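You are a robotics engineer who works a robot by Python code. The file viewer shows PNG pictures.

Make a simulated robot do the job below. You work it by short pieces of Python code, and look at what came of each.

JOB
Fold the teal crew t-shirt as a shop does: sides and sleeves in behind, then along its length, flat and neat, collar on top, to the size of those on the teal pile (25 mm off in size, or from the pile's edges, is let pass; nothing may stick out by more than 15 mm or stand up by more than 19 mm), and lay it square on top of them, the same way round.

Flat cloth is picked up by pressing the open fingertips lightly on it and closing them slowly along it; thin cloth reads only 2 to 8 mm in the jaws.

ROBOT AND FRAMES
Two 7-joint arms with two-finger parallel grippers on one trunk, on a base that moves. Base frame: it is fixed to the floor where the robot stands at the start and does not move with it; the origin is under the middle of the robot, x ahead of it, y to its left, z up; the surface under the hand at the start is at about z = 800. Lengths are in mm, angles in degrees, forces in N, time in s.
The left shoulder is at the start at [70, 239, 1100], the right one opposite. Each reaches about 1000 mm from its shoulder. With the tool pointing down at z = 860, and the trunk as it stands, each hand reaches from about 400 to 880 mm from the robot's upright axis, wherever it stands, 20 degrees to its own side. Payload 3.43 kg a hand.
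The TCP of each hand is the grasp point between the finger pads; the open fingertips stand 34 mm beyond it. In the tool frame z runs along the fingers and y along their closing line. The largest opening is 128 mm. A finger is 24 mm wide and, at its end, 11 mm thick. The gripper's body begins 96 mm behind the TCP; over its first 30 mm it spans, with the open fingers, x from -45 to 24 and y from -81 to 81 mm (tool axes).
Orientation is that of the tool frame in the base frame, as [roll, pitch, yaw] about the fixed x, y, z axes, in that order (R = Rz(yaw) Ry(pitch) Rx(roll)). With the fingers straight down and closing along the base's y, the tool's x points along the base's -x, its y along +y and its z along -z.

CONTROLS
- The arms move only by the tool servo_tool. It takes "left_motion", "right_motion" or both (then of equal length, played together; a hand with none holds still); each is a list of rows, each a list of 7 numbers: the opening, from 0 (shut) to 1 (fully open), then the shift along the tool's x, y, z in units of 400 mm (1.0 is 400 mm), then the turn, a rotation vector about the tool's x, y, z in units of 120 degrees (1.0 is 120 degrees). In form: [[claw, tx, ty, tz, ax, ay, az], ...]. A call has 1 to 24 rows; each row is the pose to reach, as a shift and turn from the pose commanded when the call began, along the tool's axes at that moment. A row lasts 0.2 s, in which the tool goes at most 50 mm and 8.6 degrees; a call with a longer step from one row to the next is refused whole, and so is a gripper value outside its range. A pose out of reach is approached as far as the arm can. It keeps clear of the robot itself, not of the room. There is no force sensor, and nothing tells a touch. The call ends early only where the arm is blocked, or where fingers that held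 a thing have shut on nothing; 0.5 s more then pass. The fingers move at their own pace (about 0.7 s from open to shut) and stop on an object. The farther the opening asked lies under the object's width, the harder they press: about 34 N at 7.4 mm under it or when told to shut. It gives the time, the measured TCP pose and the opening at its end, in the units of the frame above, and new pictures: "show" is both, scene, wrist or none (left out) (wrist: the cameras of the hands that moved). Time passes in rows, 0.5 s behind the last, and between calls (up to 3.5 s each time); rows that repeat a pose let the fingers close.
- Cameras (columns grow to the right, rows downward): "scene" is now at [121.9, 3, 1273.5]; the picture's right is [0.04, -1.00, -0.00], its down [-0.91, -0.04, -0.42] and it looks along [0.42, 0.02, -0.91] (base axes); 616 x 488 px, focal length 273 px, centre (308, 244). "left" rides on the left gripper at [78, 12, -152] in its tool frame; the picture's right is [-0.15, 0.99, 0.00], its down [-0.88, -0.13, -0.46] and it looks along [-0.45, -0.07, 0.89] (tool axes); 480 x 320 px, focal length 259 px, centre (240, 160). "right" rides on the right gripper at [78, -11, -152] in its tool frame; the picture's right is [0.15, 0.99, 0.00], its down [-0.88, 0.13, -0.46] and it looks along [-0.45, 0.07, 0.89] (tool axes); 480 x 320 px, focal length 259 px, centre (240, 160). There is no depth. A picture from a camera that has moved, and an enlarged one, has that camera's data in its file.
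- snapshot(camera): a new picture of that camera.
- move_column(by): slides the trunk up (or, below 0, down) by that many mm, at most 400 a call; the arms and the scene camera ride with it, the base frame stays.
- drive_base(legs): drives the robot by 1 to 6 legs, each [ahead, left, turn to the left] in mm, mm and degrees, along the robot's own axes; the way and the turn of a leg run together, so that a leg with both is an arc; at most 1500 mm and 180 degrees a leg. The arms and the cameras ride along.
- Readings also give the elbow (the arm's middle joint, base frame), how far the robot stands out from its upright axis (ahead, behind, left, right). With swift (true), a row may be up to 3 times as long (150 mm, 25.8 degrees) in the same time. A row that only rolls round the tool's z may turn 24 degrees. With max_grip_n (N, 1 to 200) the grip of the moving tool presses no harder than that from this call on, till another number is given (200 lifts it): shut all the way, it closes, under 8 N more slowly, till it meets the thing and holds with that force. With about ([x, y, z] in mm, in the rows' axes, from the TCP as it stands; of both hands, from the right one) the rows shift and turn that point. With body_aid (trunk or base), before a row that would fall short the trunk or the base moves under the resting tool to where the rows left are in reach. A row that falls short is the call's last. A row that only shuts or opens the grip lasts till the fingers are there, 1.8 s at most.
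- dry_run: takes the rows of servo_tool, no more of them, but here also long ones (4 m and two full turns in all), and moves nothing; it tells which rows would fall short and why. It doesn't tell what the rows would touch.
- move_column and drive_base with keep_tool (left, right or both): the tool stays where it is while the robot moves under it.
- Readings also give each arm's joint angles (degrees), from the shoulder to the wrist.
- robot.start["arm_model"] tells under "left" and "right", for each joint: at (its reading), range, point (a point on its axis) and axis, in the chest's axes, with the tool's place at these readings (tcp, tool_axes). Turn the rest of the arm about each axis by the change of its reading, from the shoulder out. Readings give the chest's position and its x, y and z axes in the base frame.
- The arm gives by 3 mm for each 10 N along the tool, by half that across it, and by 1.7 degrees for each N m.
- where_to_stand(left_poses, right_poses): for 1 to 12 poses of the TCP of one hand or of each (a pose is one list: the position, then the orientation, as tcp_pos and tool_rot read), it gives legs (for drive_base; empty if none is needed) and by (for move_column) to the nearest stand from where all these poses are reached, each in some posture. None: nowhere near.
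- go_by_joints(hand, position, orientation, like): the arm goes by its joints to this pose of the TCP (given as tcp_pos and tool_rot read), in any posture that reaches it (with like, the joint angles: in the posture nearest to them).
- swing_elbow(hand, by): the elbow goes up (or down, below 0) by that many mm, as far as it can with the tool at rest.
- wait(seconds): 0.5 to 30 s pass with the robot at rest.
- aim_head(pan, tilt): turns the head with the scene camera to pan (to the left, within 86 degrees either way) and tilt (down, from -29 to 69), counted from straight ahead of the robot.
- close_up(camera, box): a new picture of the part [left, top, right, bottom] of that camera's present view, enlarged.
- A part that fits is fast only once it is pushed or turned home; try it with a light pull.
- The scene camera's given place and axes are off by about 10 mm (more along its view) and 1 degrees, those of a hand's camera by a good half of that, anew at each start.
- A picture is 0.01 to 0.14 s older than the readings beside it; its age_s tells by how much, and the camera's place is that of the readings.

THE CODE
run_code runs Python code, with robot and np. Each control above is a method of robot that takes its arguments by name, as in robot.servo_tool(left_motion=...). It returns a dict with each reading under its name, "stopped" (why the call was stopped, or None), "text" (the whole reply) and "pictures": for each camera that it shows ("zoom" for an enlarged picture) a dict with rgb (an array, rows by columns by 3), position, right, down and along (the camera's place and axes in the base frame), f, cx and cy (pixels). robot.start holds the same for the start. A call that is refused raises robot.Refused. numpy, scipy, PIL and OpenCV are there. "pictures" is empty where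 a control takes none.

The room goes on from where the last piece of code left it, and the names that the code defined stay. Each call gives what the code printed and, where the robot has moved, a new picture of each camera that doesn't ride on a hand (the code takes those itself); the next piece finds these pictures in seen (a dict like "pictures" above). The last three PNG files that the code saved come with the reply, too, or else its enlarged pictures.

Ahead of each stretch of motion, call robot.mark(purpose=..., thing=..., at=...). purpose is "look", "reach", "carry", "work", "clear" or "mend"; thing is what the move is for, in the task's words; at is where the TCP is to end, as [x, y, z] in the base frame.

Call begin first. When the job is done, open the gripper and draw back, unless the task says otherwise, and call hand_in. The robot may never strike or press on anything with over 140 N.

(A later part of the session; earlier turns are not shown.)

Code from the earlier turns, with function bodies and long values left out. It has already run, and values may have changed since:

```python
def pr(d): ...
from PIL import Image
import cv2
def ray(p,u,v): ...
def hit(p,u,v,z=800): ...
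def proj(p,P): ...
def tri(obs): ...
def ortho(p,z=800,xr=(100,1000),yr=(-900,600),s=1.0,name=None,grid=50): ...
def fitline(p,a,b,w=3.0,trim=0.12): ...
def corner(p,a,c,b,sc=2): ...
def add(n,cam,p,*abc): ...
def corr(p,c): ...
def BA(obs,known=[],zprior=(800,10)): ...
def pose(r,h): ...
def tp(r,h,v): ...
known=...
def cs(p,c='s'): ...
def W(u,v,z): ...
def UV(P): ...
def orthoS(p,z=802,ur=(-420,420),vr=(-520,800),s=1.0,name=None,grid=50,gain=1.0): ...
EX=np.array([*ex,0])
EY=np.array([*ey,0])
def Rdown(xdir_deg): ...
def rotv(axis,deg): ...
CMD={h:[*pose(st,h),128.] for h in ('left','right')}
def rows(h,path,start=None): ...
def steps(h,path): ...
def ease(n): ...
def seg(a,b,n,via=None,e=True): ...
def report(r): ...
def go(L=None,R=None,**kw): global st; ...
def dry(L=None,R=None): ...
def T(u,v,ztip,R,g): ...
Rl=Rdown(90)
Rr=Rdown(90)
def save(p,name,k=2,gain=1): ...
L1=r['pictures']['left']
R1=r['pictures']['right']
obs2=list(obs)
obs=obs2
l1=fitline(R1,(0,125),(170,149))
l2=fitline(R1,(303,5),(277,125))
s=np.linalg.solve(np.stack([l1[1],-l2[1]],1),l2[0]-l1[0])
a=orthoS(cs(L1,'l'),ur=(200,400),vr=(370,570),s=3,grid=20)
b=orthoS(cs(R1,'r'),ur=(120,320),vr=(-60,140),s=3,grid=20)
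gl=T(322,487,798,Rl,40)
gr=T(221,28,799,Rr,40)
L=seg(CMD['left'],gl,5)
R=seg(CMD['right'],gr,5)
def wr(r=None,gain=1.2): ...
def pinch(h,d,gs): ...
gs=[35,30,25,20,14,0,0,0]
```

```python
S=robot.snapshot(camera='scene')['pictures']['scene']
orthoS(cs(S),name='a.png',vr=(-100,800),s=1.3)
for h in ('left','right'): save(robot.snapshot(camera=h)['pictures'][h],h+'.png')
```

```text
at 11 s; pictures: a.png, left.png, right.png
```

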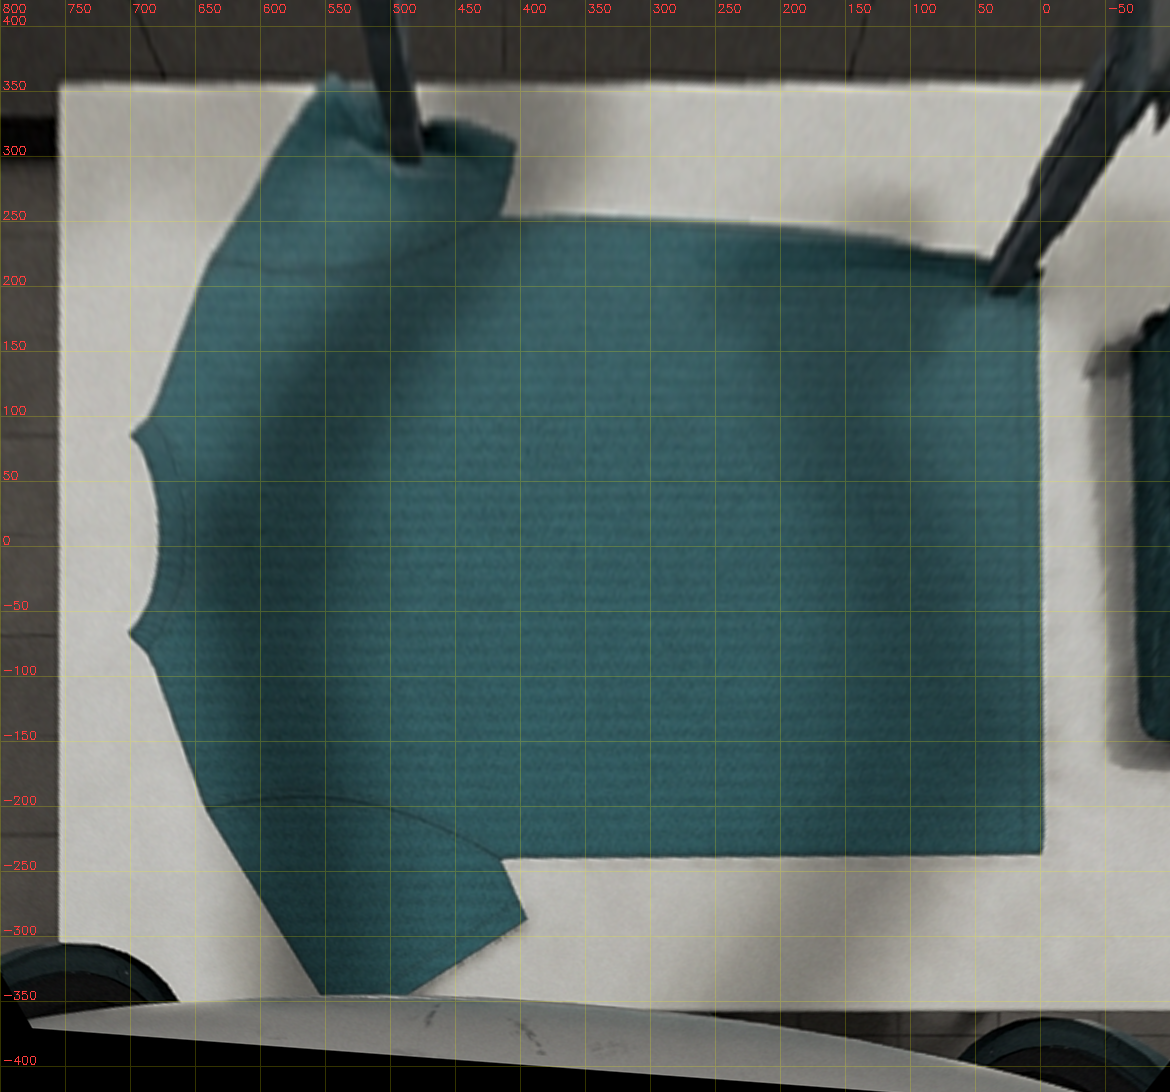

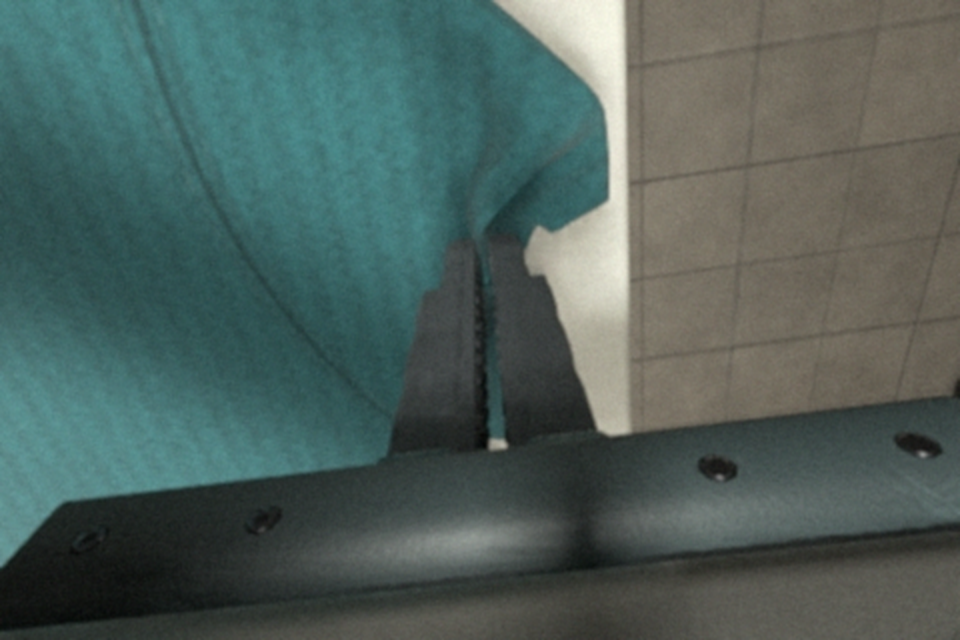

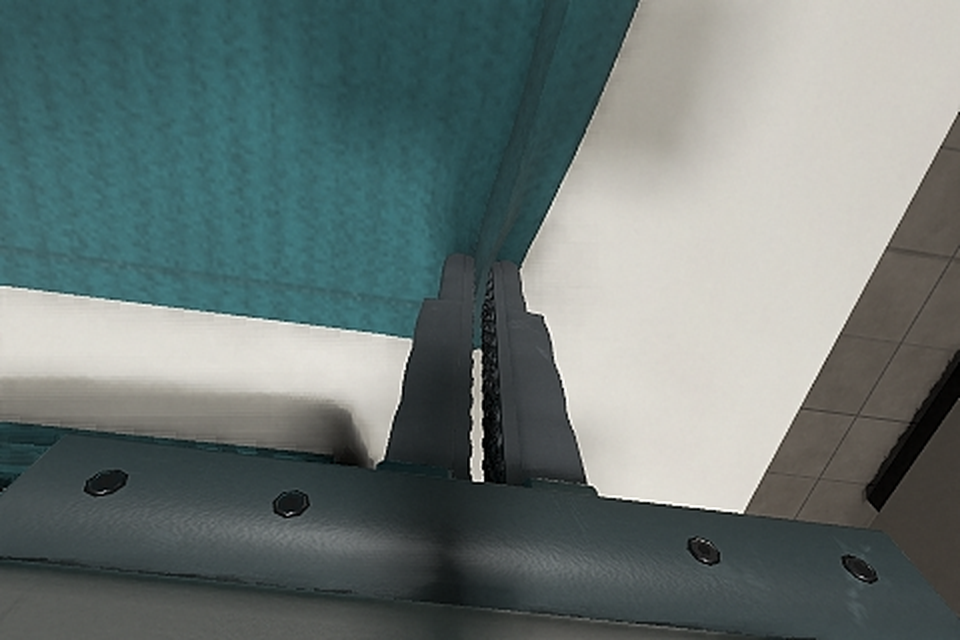

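```python
def tipuv(h):
    p,R,g=CMD[h];t=p+34*R[:,2];return (*UV(t),t[2])
def arc(h,u1,v1,z1,H,tilt,n,z0=803):
    u0,v0,_=tipuv(h);R0_=CMD[h][1];out=[]
    for s in ease(n):
        a=np.pi*s;k=(1-np.cos(a))/2
        out.append(T(u0+(u1-u0)*k,v0+(v1-v0)*k,z0+(z1-z0)*k+H*np.sin(a),rotv(EY,tilt*s)@R0_,0))
    return out
L=arc('left',2,487,825,135,-20,20);R=arc('right',98,28,820,50,-40,20)
print(steps('left',L),steps('right',R));d=dry(L,R)
if 'every row' in d['text']:
    robot.mark(purpose='work',thing='fold the far side and sleeve in',at=list(L[-1][0]))
    r=go(L,R,show='both')
    S=r['pictures']['scene']
    orthoS(cs(S),name='a.png',vr=(-100,800),s=1.3,gain=1.3)
    for h in ('left','right'): save(r['pictures'][h],h+'.png')
```

```text
(np.float64(33.4), np.float64(1.4)) (np.float64(13.0), np.float64(2.7))
every row is in reach
left tip uvz [  1.5 487.2] 825.4 err [-0.4  0.2  0.5] ang 0.2 grip 4.4 J [96.8, 37.6, -102.0, 139.6, 68.3, -86.7, 18.1]
right tip uvz [96.8 28.5] 820.6 err [-1.2  0.4  0.7] ang 0.2 grip 5.2 J [104.7, 60.6, -121.8, 131.2, -139.7, 59.9, -6.1]
t 16.4 stopped None base [3.4, -1.2, 0.1] chest [3.9, -0.7, 1099.8]
at 17 s; pictures: scene, a.png, left.png, right.png
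```

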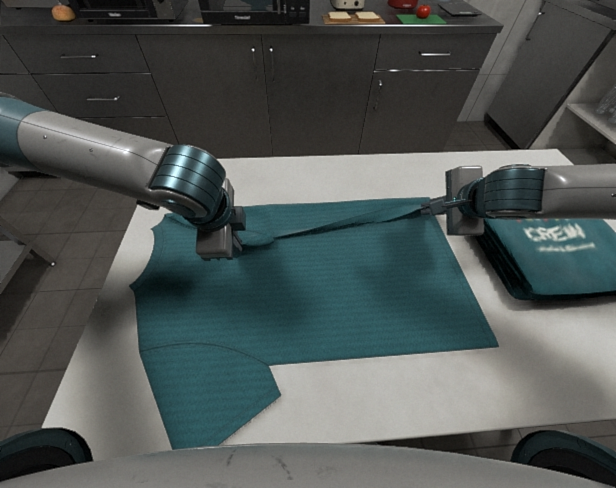

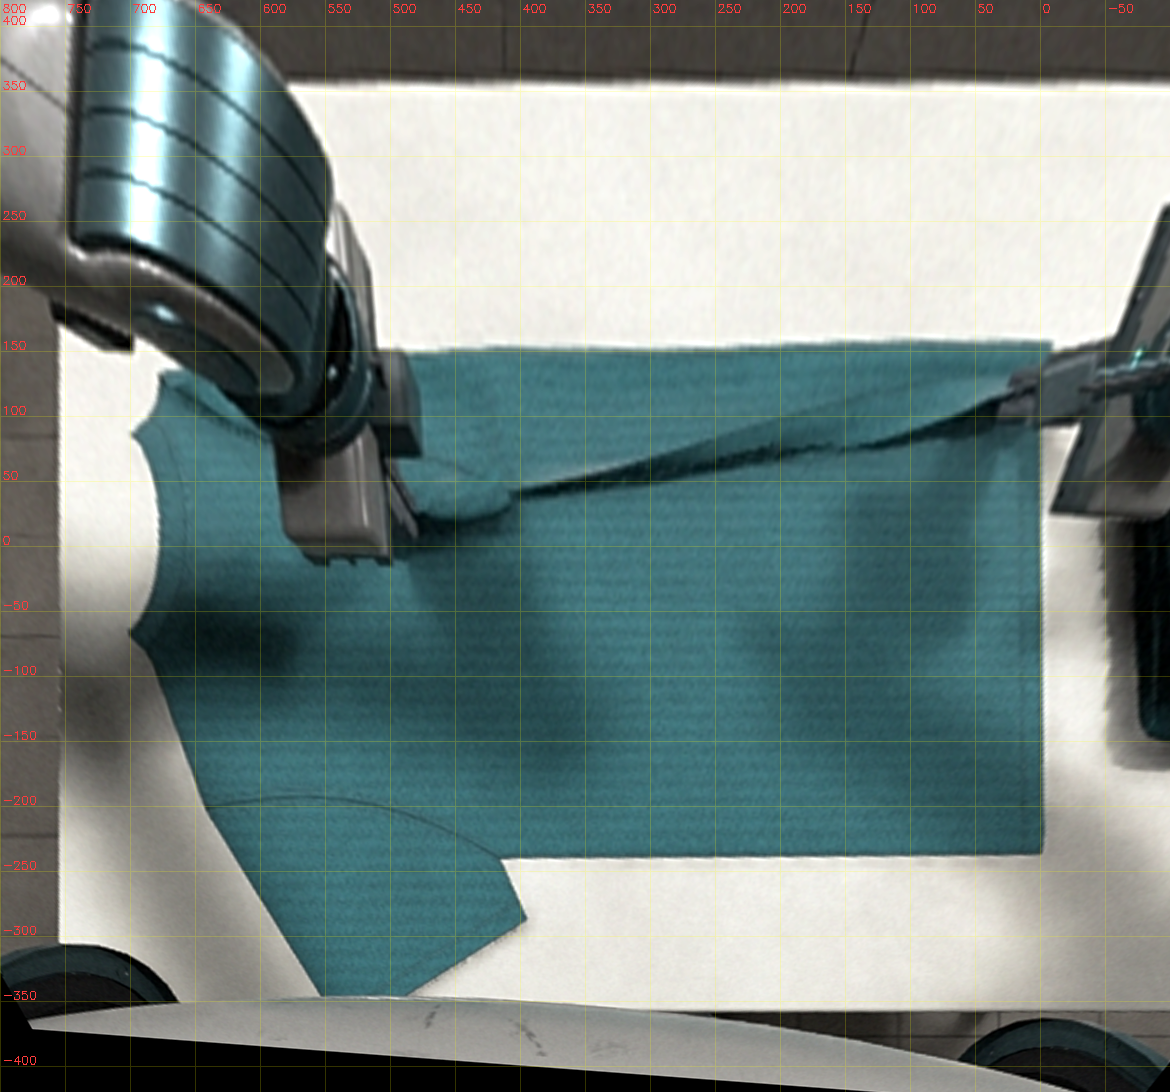

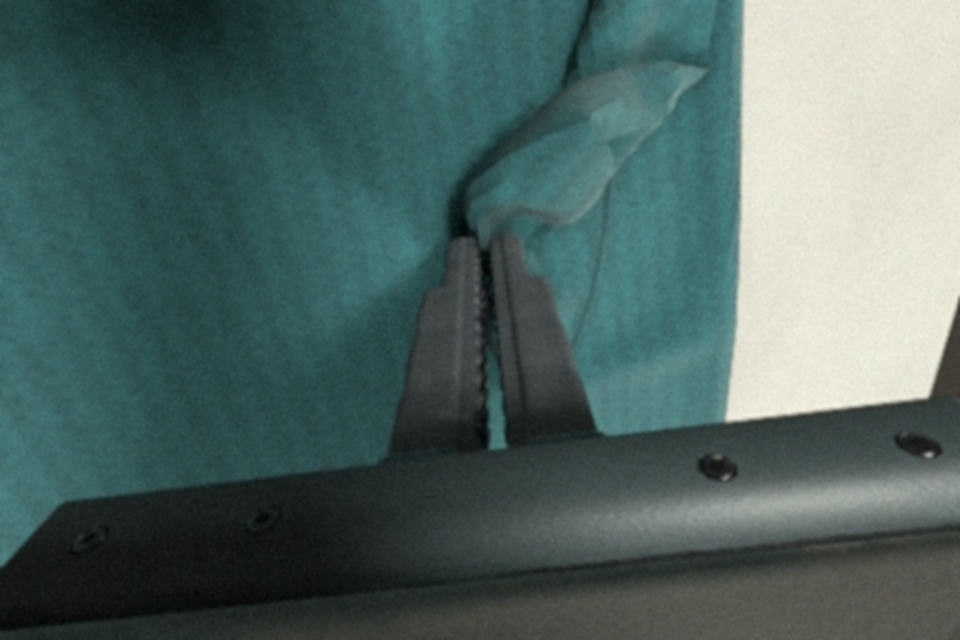

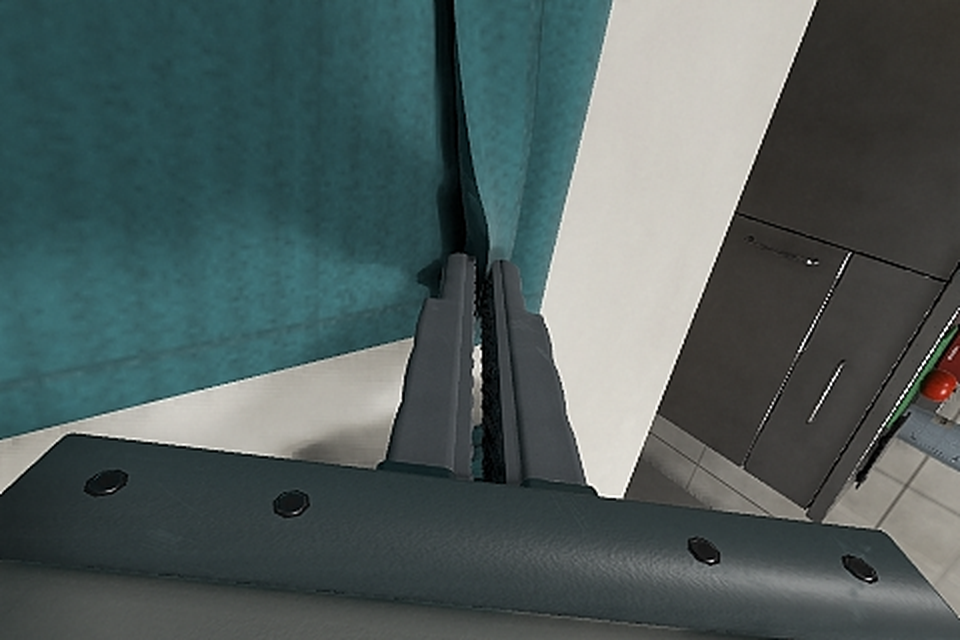

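```python
z=robot.close_up(camera='scene',box=[230,150,470,300])['pictures']['zoom'];save(z,'z.png',2,1.5)
a=orthoS(cs(r['pictures']['left'],'l'),z=806,ur=(-100,200),vr=(380,680),s=2.2,grid=20);b=orthoS(cs(r['pictures']['right'],'r'),z=806,ur=(-100,200),vr=(-60,240),s=2.2,grid=20)
Image.fromarray(np.hstack([a,b])).save('a.png')
wr()
```

```text
at 17 s; pictures: z.png, a.png, w.png
```

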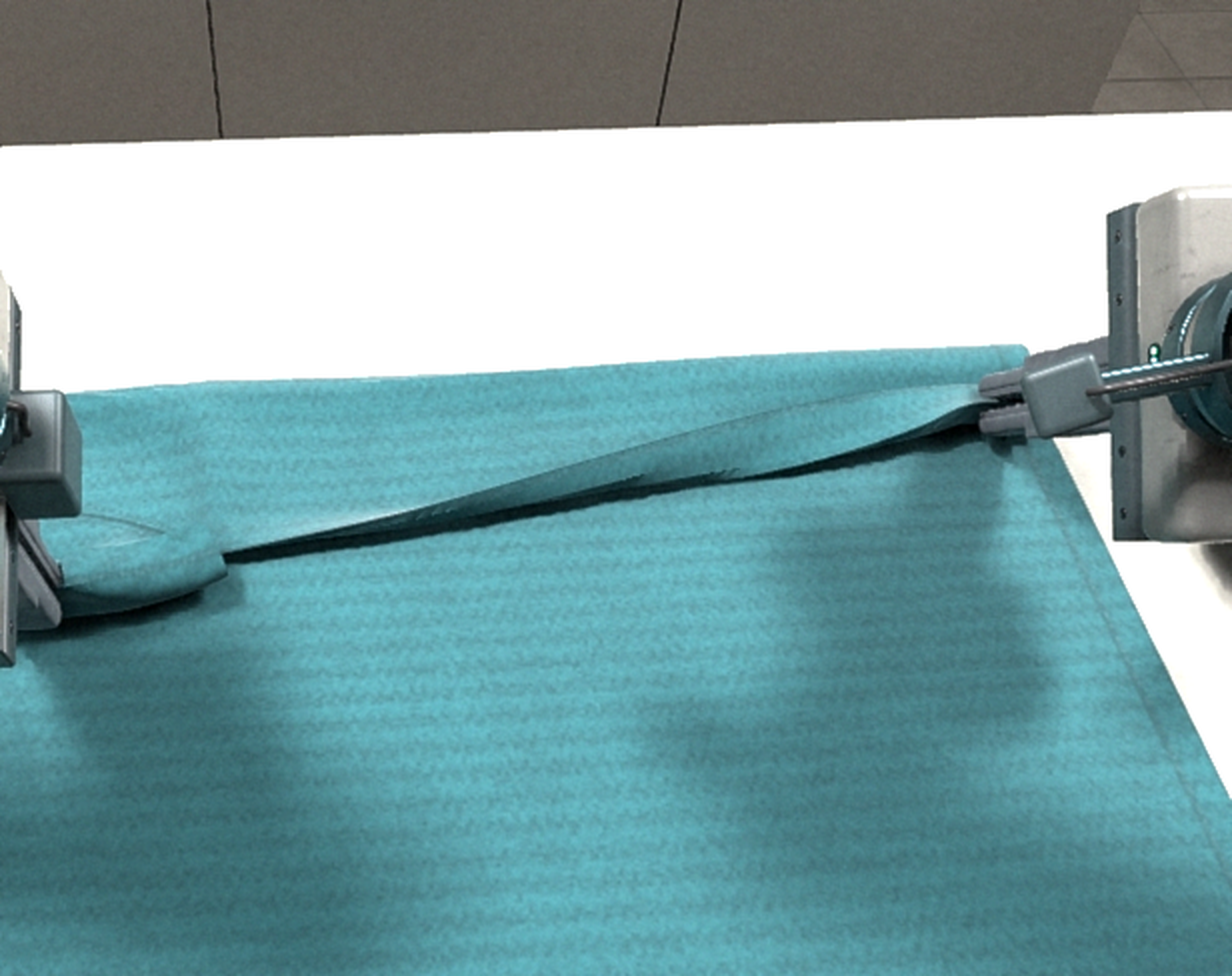

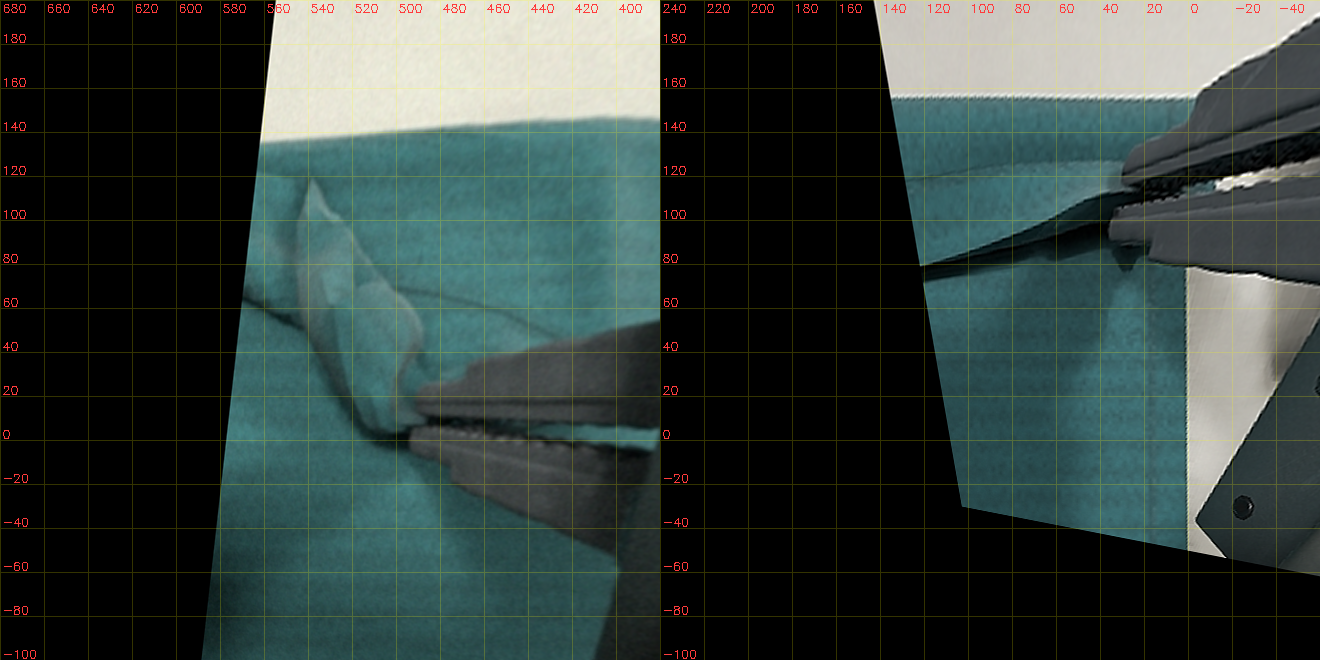

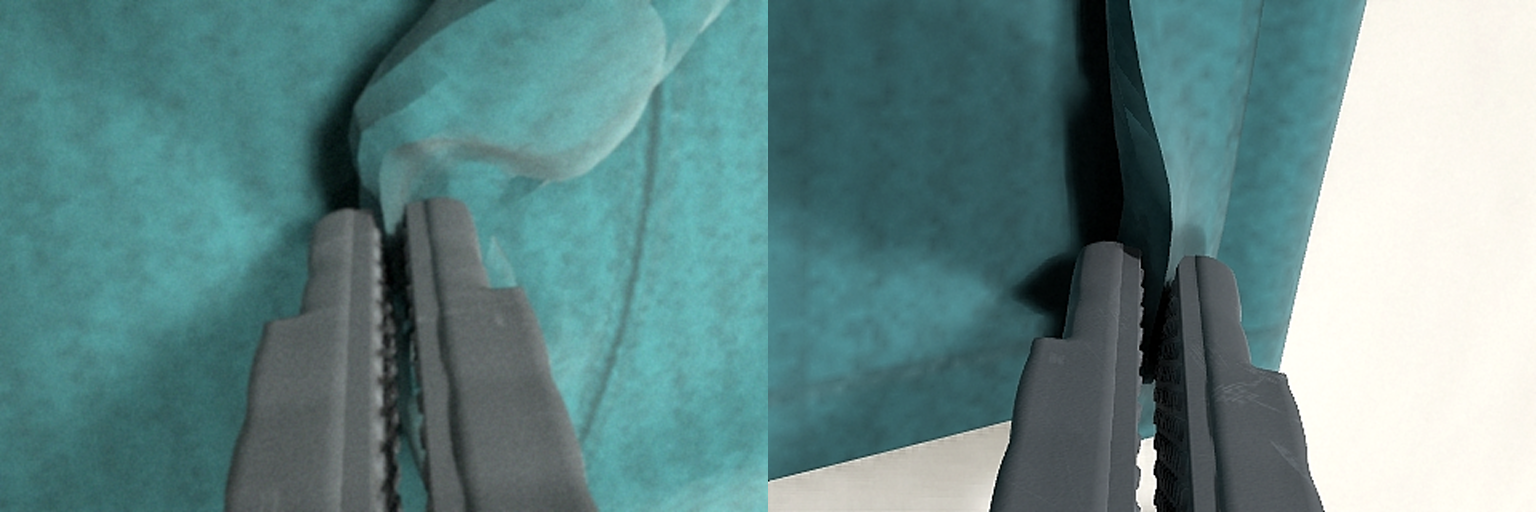

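```python
def P(h,u,v,z,tilt,g,R0_=None): return T(u,v,z,rotv(EY,tilt)@(R0_ if R0_ is not None else Rl),g)
L=[P('l',5,488,822,-17,0),P('l',8,490,819,-14,0),P('l',8,491,817,-11,22),P('l',4,494,815,-8,28),P('l',-8,500,813,-5,28),P('l',-24,508,812,-2,28),P('l',-42,516,812,0,28),P('l',-60,524,814,0,28),P('l',-74,532,824,0,30),P('l',-82,540,845,0,33),P('l',-84,546,872,0,36),P('l',-82,550,895,0,38),P('l',-80,552,905,0,40)]
R=[P('r',92,28,818,-37,0),P('r',86,28,816,-33,0),P('r',85,28,816,-28,20),P('r',82,28,815,-22,24),P('r',72,28,814,-16,24),P('r',58,28,813,-10,24),P('r',44,28,812,-5,24),P('r',30,28,813,-2,24),P('r',20,28,822,0,28),P('r',15,28,843,0,32),P('r',14,28,870,0,36),P('r',16,28,893,0,38),P('r',18,28,905,0,40)]
print(steps('left',L),steps('right',R));d=dry(L,R)
def look(z=804,gain=1.3,vr=(-100,800),s=1.3,ur=(-420,420)):
    S=robot.snapshot(camera='scene')['pictures']['scene']
    orthoS(cs(S),z=z,name='a.png',vr=vr,ur=ur,s=s,gain=gain);return S
if 'every row' in d['text']:
    robot.mark(purpose='clear',thing='far side and sleeve',at=list(L[-1][0]))
    r=go(L,R,show='both')
    look()
    for h in ('left','right'): save(r['pictures'][h],h+'.png')
```

```text
(np.float64(27.7), np.float64(3.0)) (np.float64(27.0), np.float64(6.0))
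every row is in reach
left tip uvz [-80.9 552.8] 905.5 err [-1.   0.8  0.5] ang 0.1 grip 40.0 J [106.6, 49.9, -93.9, 139.7, 103.3, -87.5, 3.5]
right tip uvz [17.2 27.6] 905.1 err [-0.8 -0.5  0.1] ang 0.0 grip 40.0 J [122.1, 52.4, -120.8, 114.5, -74.5, 78.3, -39.0]
t 20.5 stopped None base [3.4, -1.2, 0.1] chest [4.0, -0.3, 1099.2]
at 21 s; pictures: scene, a.png, left.png, right.png
```

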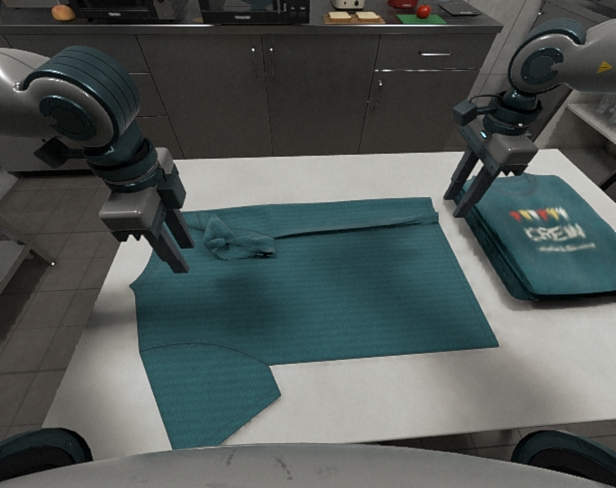

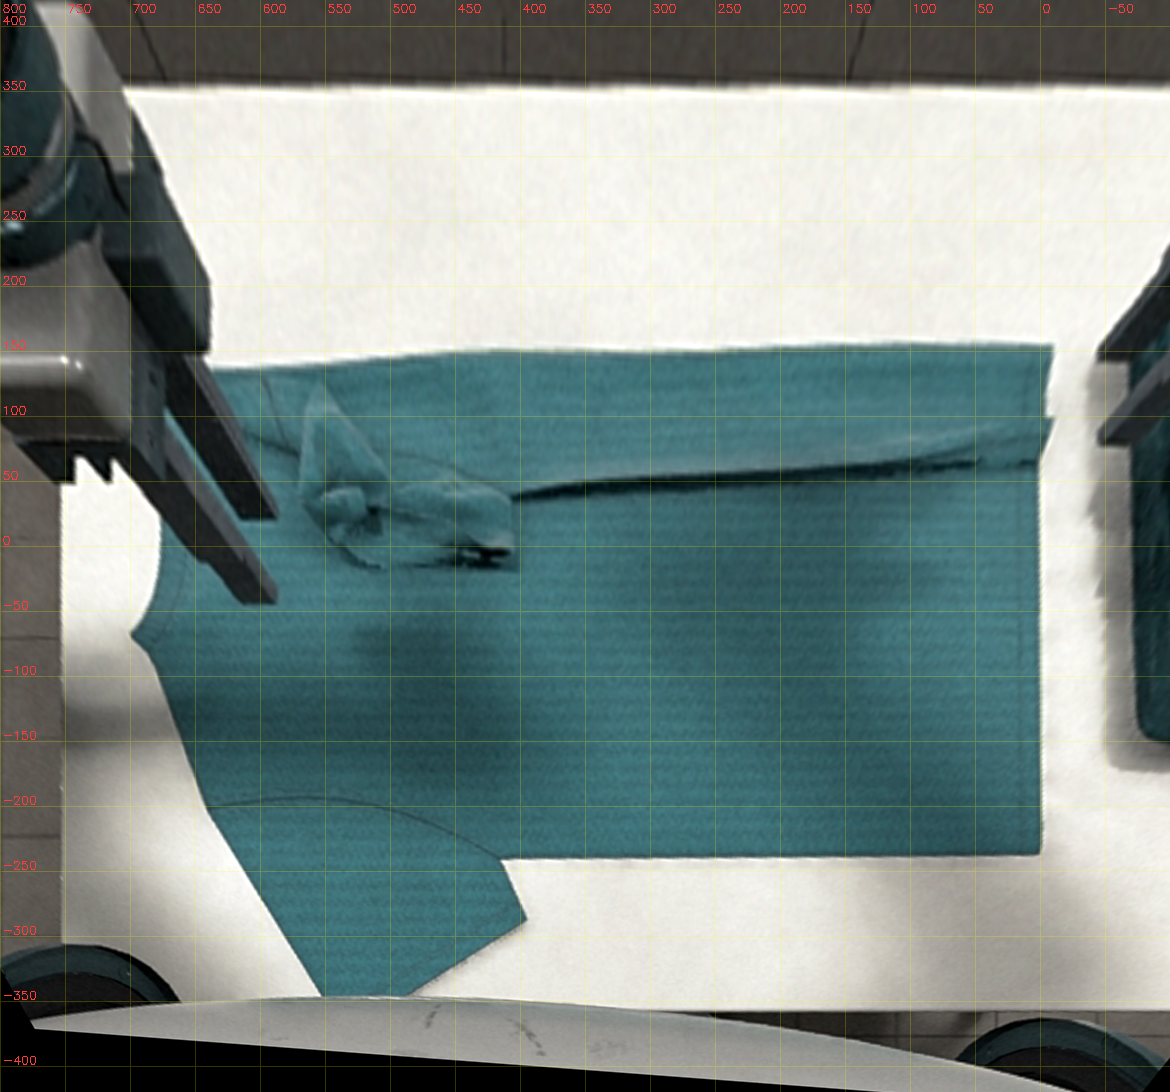

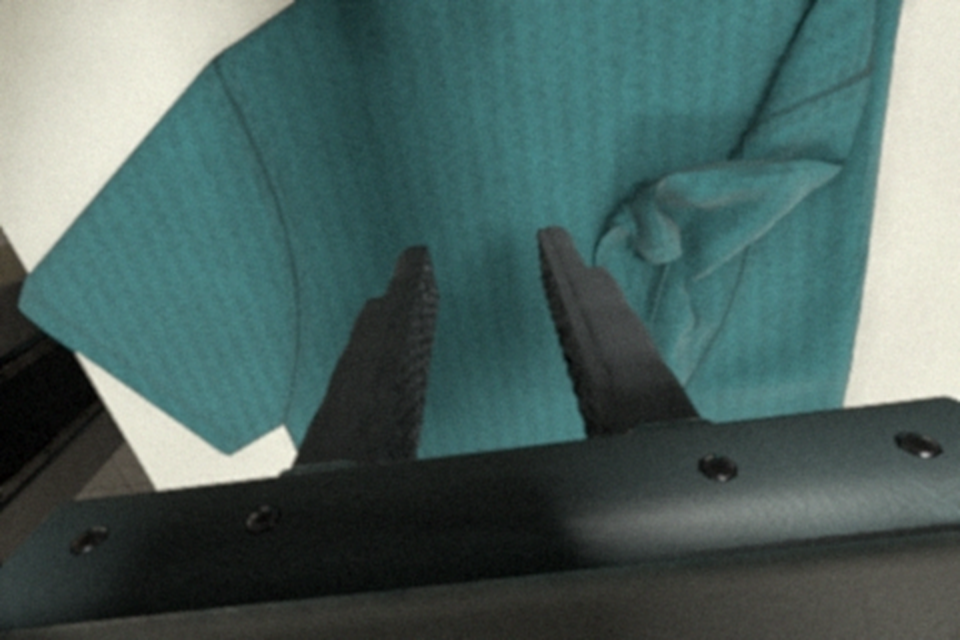

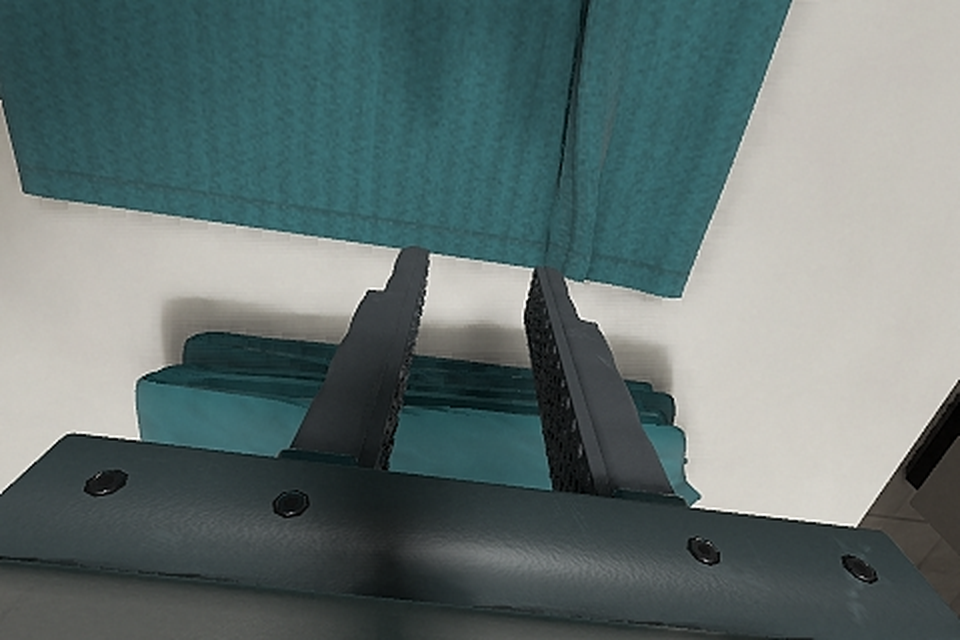

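```python
zs=robot.close_up(camera='scene',box=[175,190,295,285])['pictures']['zoom'];save(zs,'z.png',2,1.8)
zl=robot.close_up(camera='left',box=[270,0,480,200])['pictures']['zoom'];save(zl,'zl.png',2,1.5)
zh=robot.close_up(camera='scene',box=[340,175,460,270])['pictures']['zoom'];save(zh,'zh.png',2,1.8)
LA=r['pictures']['left'];RA=r['pictures']['right']
print(zl['rgb'].shape)
```

```text
(320, 480, 3)
at 21 s; pictures: z.png, zl.png, zh.png
```

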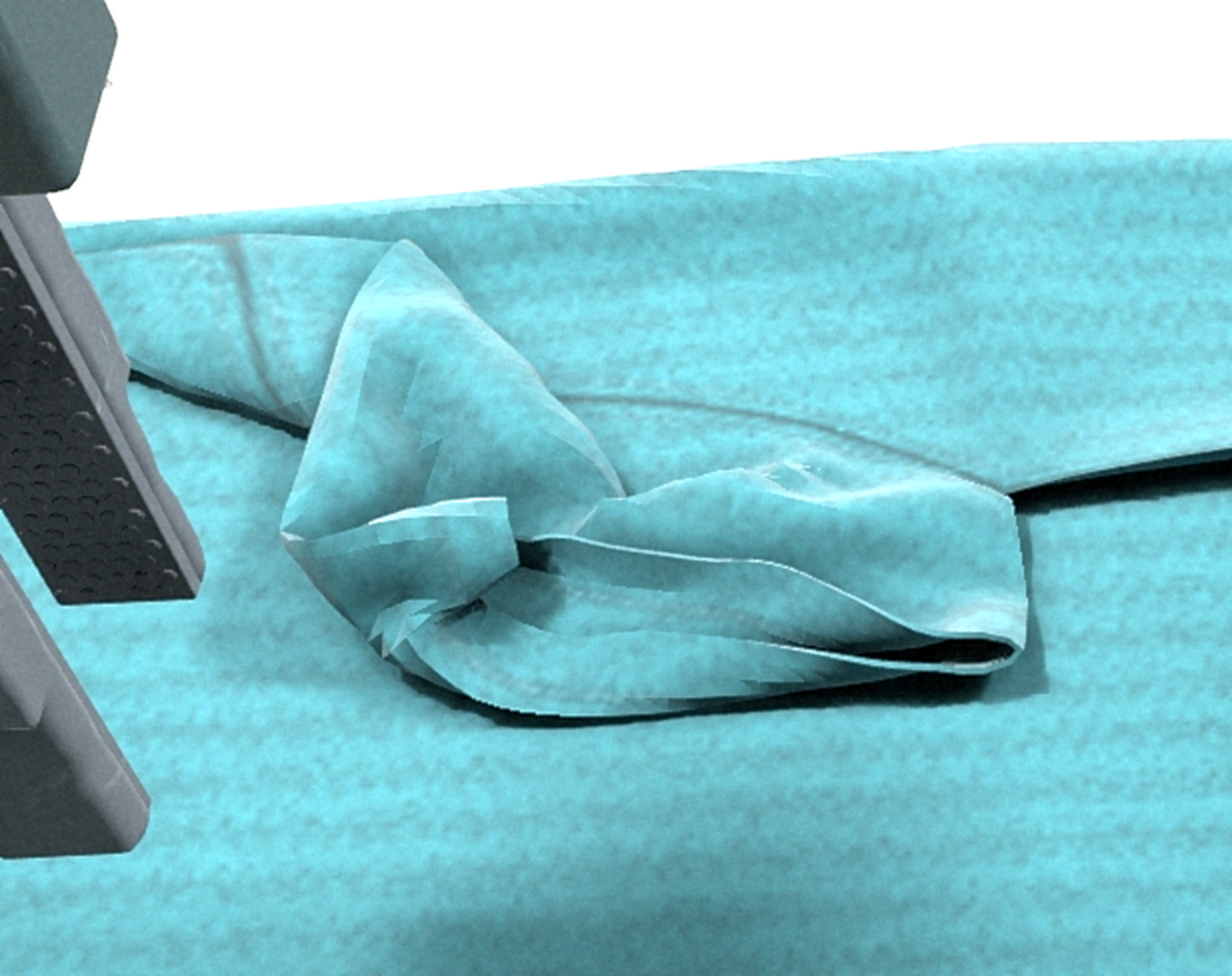

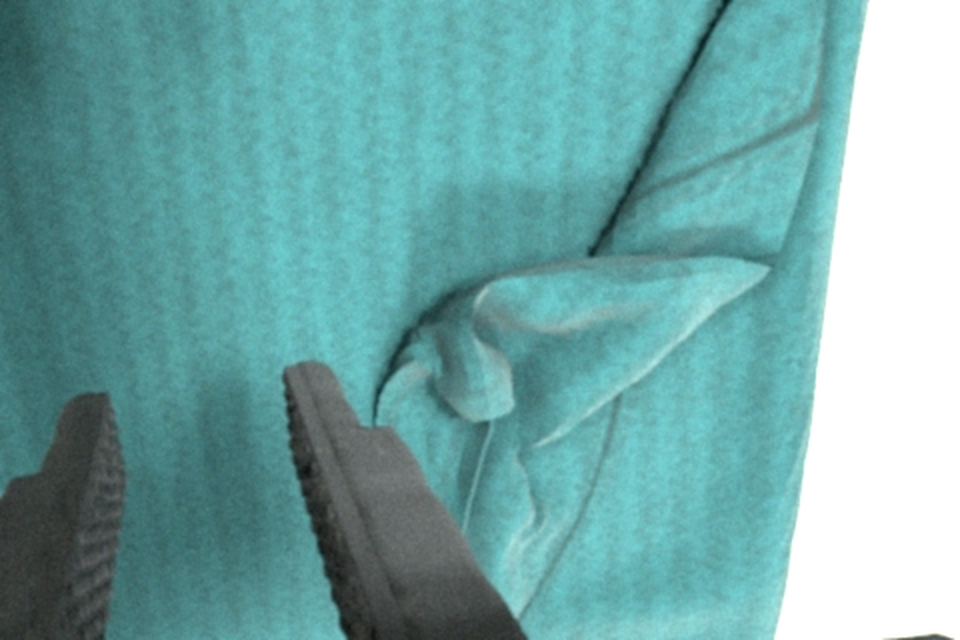

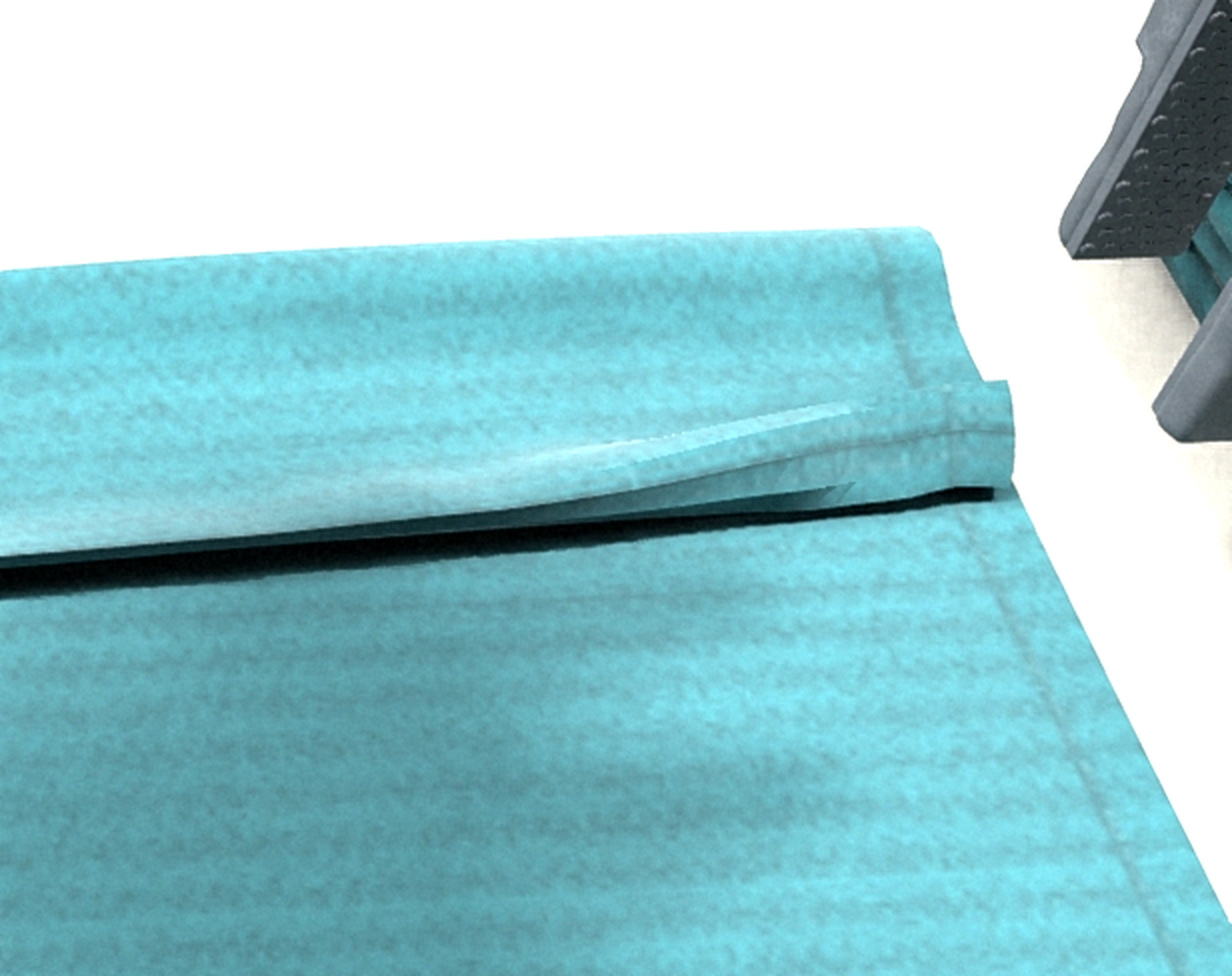

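```python
def tri2(*o):
    X,res=tri([(p,u/2,v/2) for p,u,v in o]);return UV(X).round(1),round(X[2],1),res
a,b=cs(zs),cs(zl,'l')
for n,o in {'point':[(a,405,240),(b,772,266)],'elbow':[(a,283,537),(b,487,288)],'corner':[(a,505,498),(b,511,412)],'seam top':[(a,230,236),(b,822,110)],'seam low':[(a,278,412),(b,640,198)],'c2':[(a,520,545),(b,490,421)],'c3':[(a,385,650),(b,418,335)],'c4':[(a,622,495),(b,538,445)]}.items(): print(n,tri2(*o))
zr=robot.close_up(camera='right',box=[240,70,360,160])['pictures']['zoom'];save(zr,'zr.png',2,1.6)
zl2=robot.close_up(camera='left',box=[290,70,380,160])['pictures']['zoom'];save(zl2,'zl.png',2,1.6)
orthoS(cs(zs),z=806,ur=(-60,170),vr=(380,660),s=4,grid=20,gain=1.7,name='a.png');
```

```text
point (array([102.9, 546.9]), np.float64(825.9), [array([-0.9,  2.8]), array([2.3, 0.8])])
elbow (array([  9.8, 556.7]), np.float64(836.2), [array([-0.1,  0.1]), array([0.1, 0.1])])
corner (array([ 19.9, 513.2]), np.float64(832.7), [array([-0.6,  1.2]), array([0.8, 0.4])])
seam top (array([112.9, 589.9]), np.float64(820.0), [array([-0.6,  1.5]), array([1.4, 0.4])])
seam low (array([ 63.7, 572.3]), np.float64(814.5), [array([ 0.3, -0.6]), array([-0.4, -0.2])])
c2 (array([ 13.2, 509.7]), np.float64(827.2), [array([ 1.3, -2.5]), array([-1.6, -0.8])])
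c3 (array([ -6.4, 538.8]), np.float64(816.2), [array([-0.4,  0.6]), array([0.4, 0.3])])
c4 (array([ 34.6, 492.5]), np.float64(815.7), [array([ 0.7, -1.6]), array([-1. , -0.5])])
at 21 s; pictures: zr.png, zl.png, a.png
```

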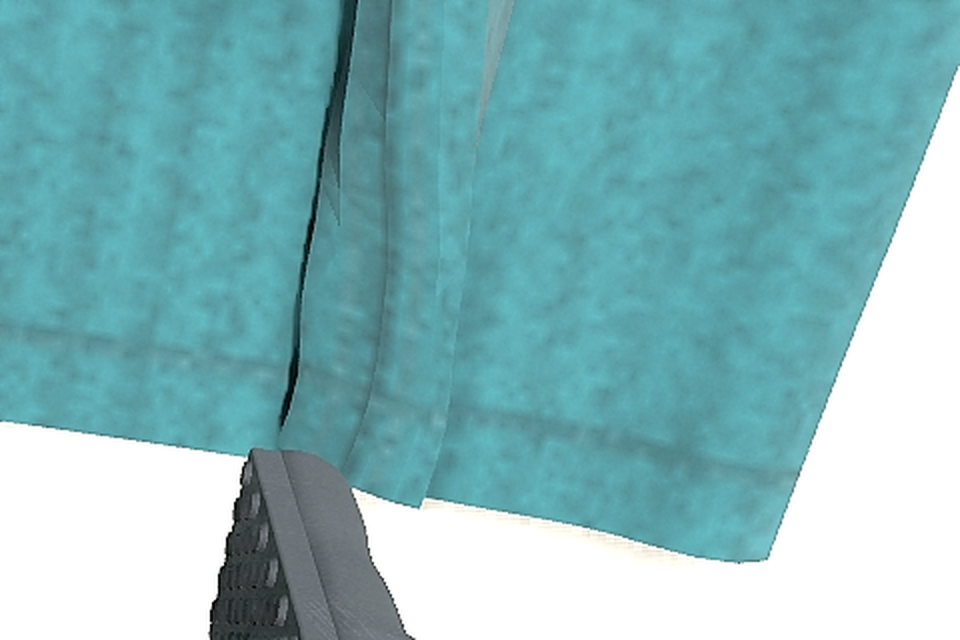

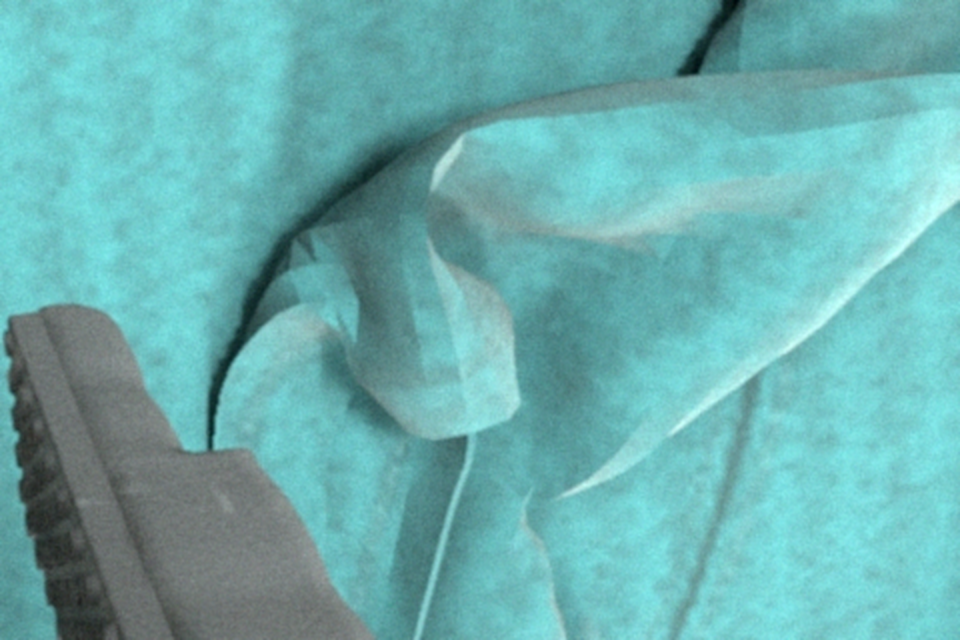

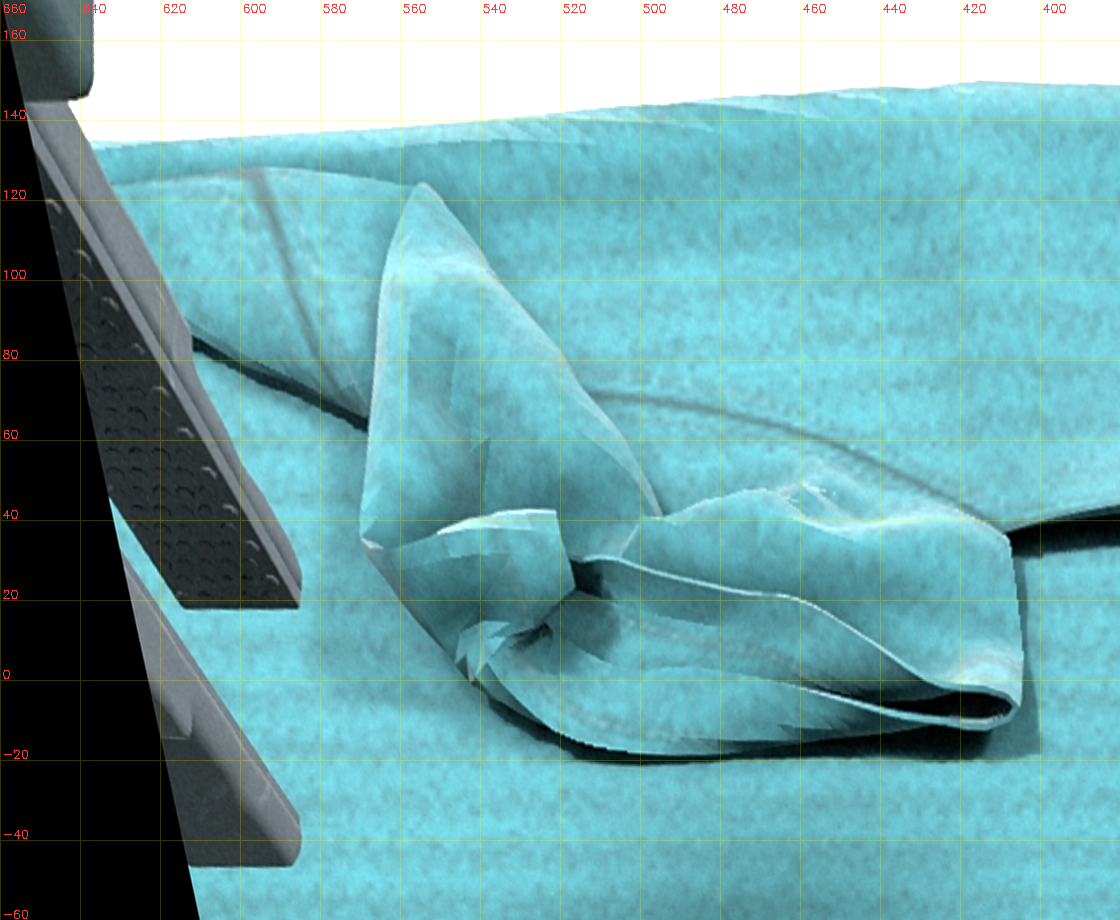

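```python
print(tri2((cs(zh),1008,381),(cs(zr,'r'),422,508)),tri2((cs(zh),925,228),(cs(zr,'r'),768,558)))
g=T(13,526,821,Rdown(95),38)
L=seg(CMD['left'],g,8,via=g[0]+[0,0,85])
print(steps('left',L))
robot.mark(purpose='mend',thing='tip of the far sleeve',at=list(g[0]))
r=go(L,show='wrist')
z=robot.close_up(camera='left',box=[150,50,350,183])['pictures']['zoom'];save(z,'zl.png',2,1.4)
z=robot.close_up(camera='scene',box=[175,190,295,285])['pictures']['zoom'];save(z,'z.png',2,1.8)
```

```text
(array([79.8,  4.3]), np.float64(824.7), [array([0.8, 0.1]), array([ 0.7, -0.9])]) (array([139.5,   1.7]), np.float64(818.4), [array([-0.3, -0.1]), array([-0.4,  0.3])])
(np.float64(22.3), np.float64(0.8))
left tip uvz [ 12.1 526.3] 821.7 err [-0.9  0.1  0.7] ang 0.2 grip 37.0 J [97.6, 43.7, -100.7, 124.0, 91.3, -82.5, -0.9]
right tip uvz [16.8 27.7] 905.5 err [-1.2 -0.4  0.5] ang 0.0 grip 40.0 J [122.2, 52.4, -120.8, 114.6, -74.5, 78.3, -38.9]
t 22.7 stopped None base [3.4, -1.2, 0.1] chest [4.2, -0.4, 1099.5]
at 23 s; pictures: scene, zl.png, z.png
```

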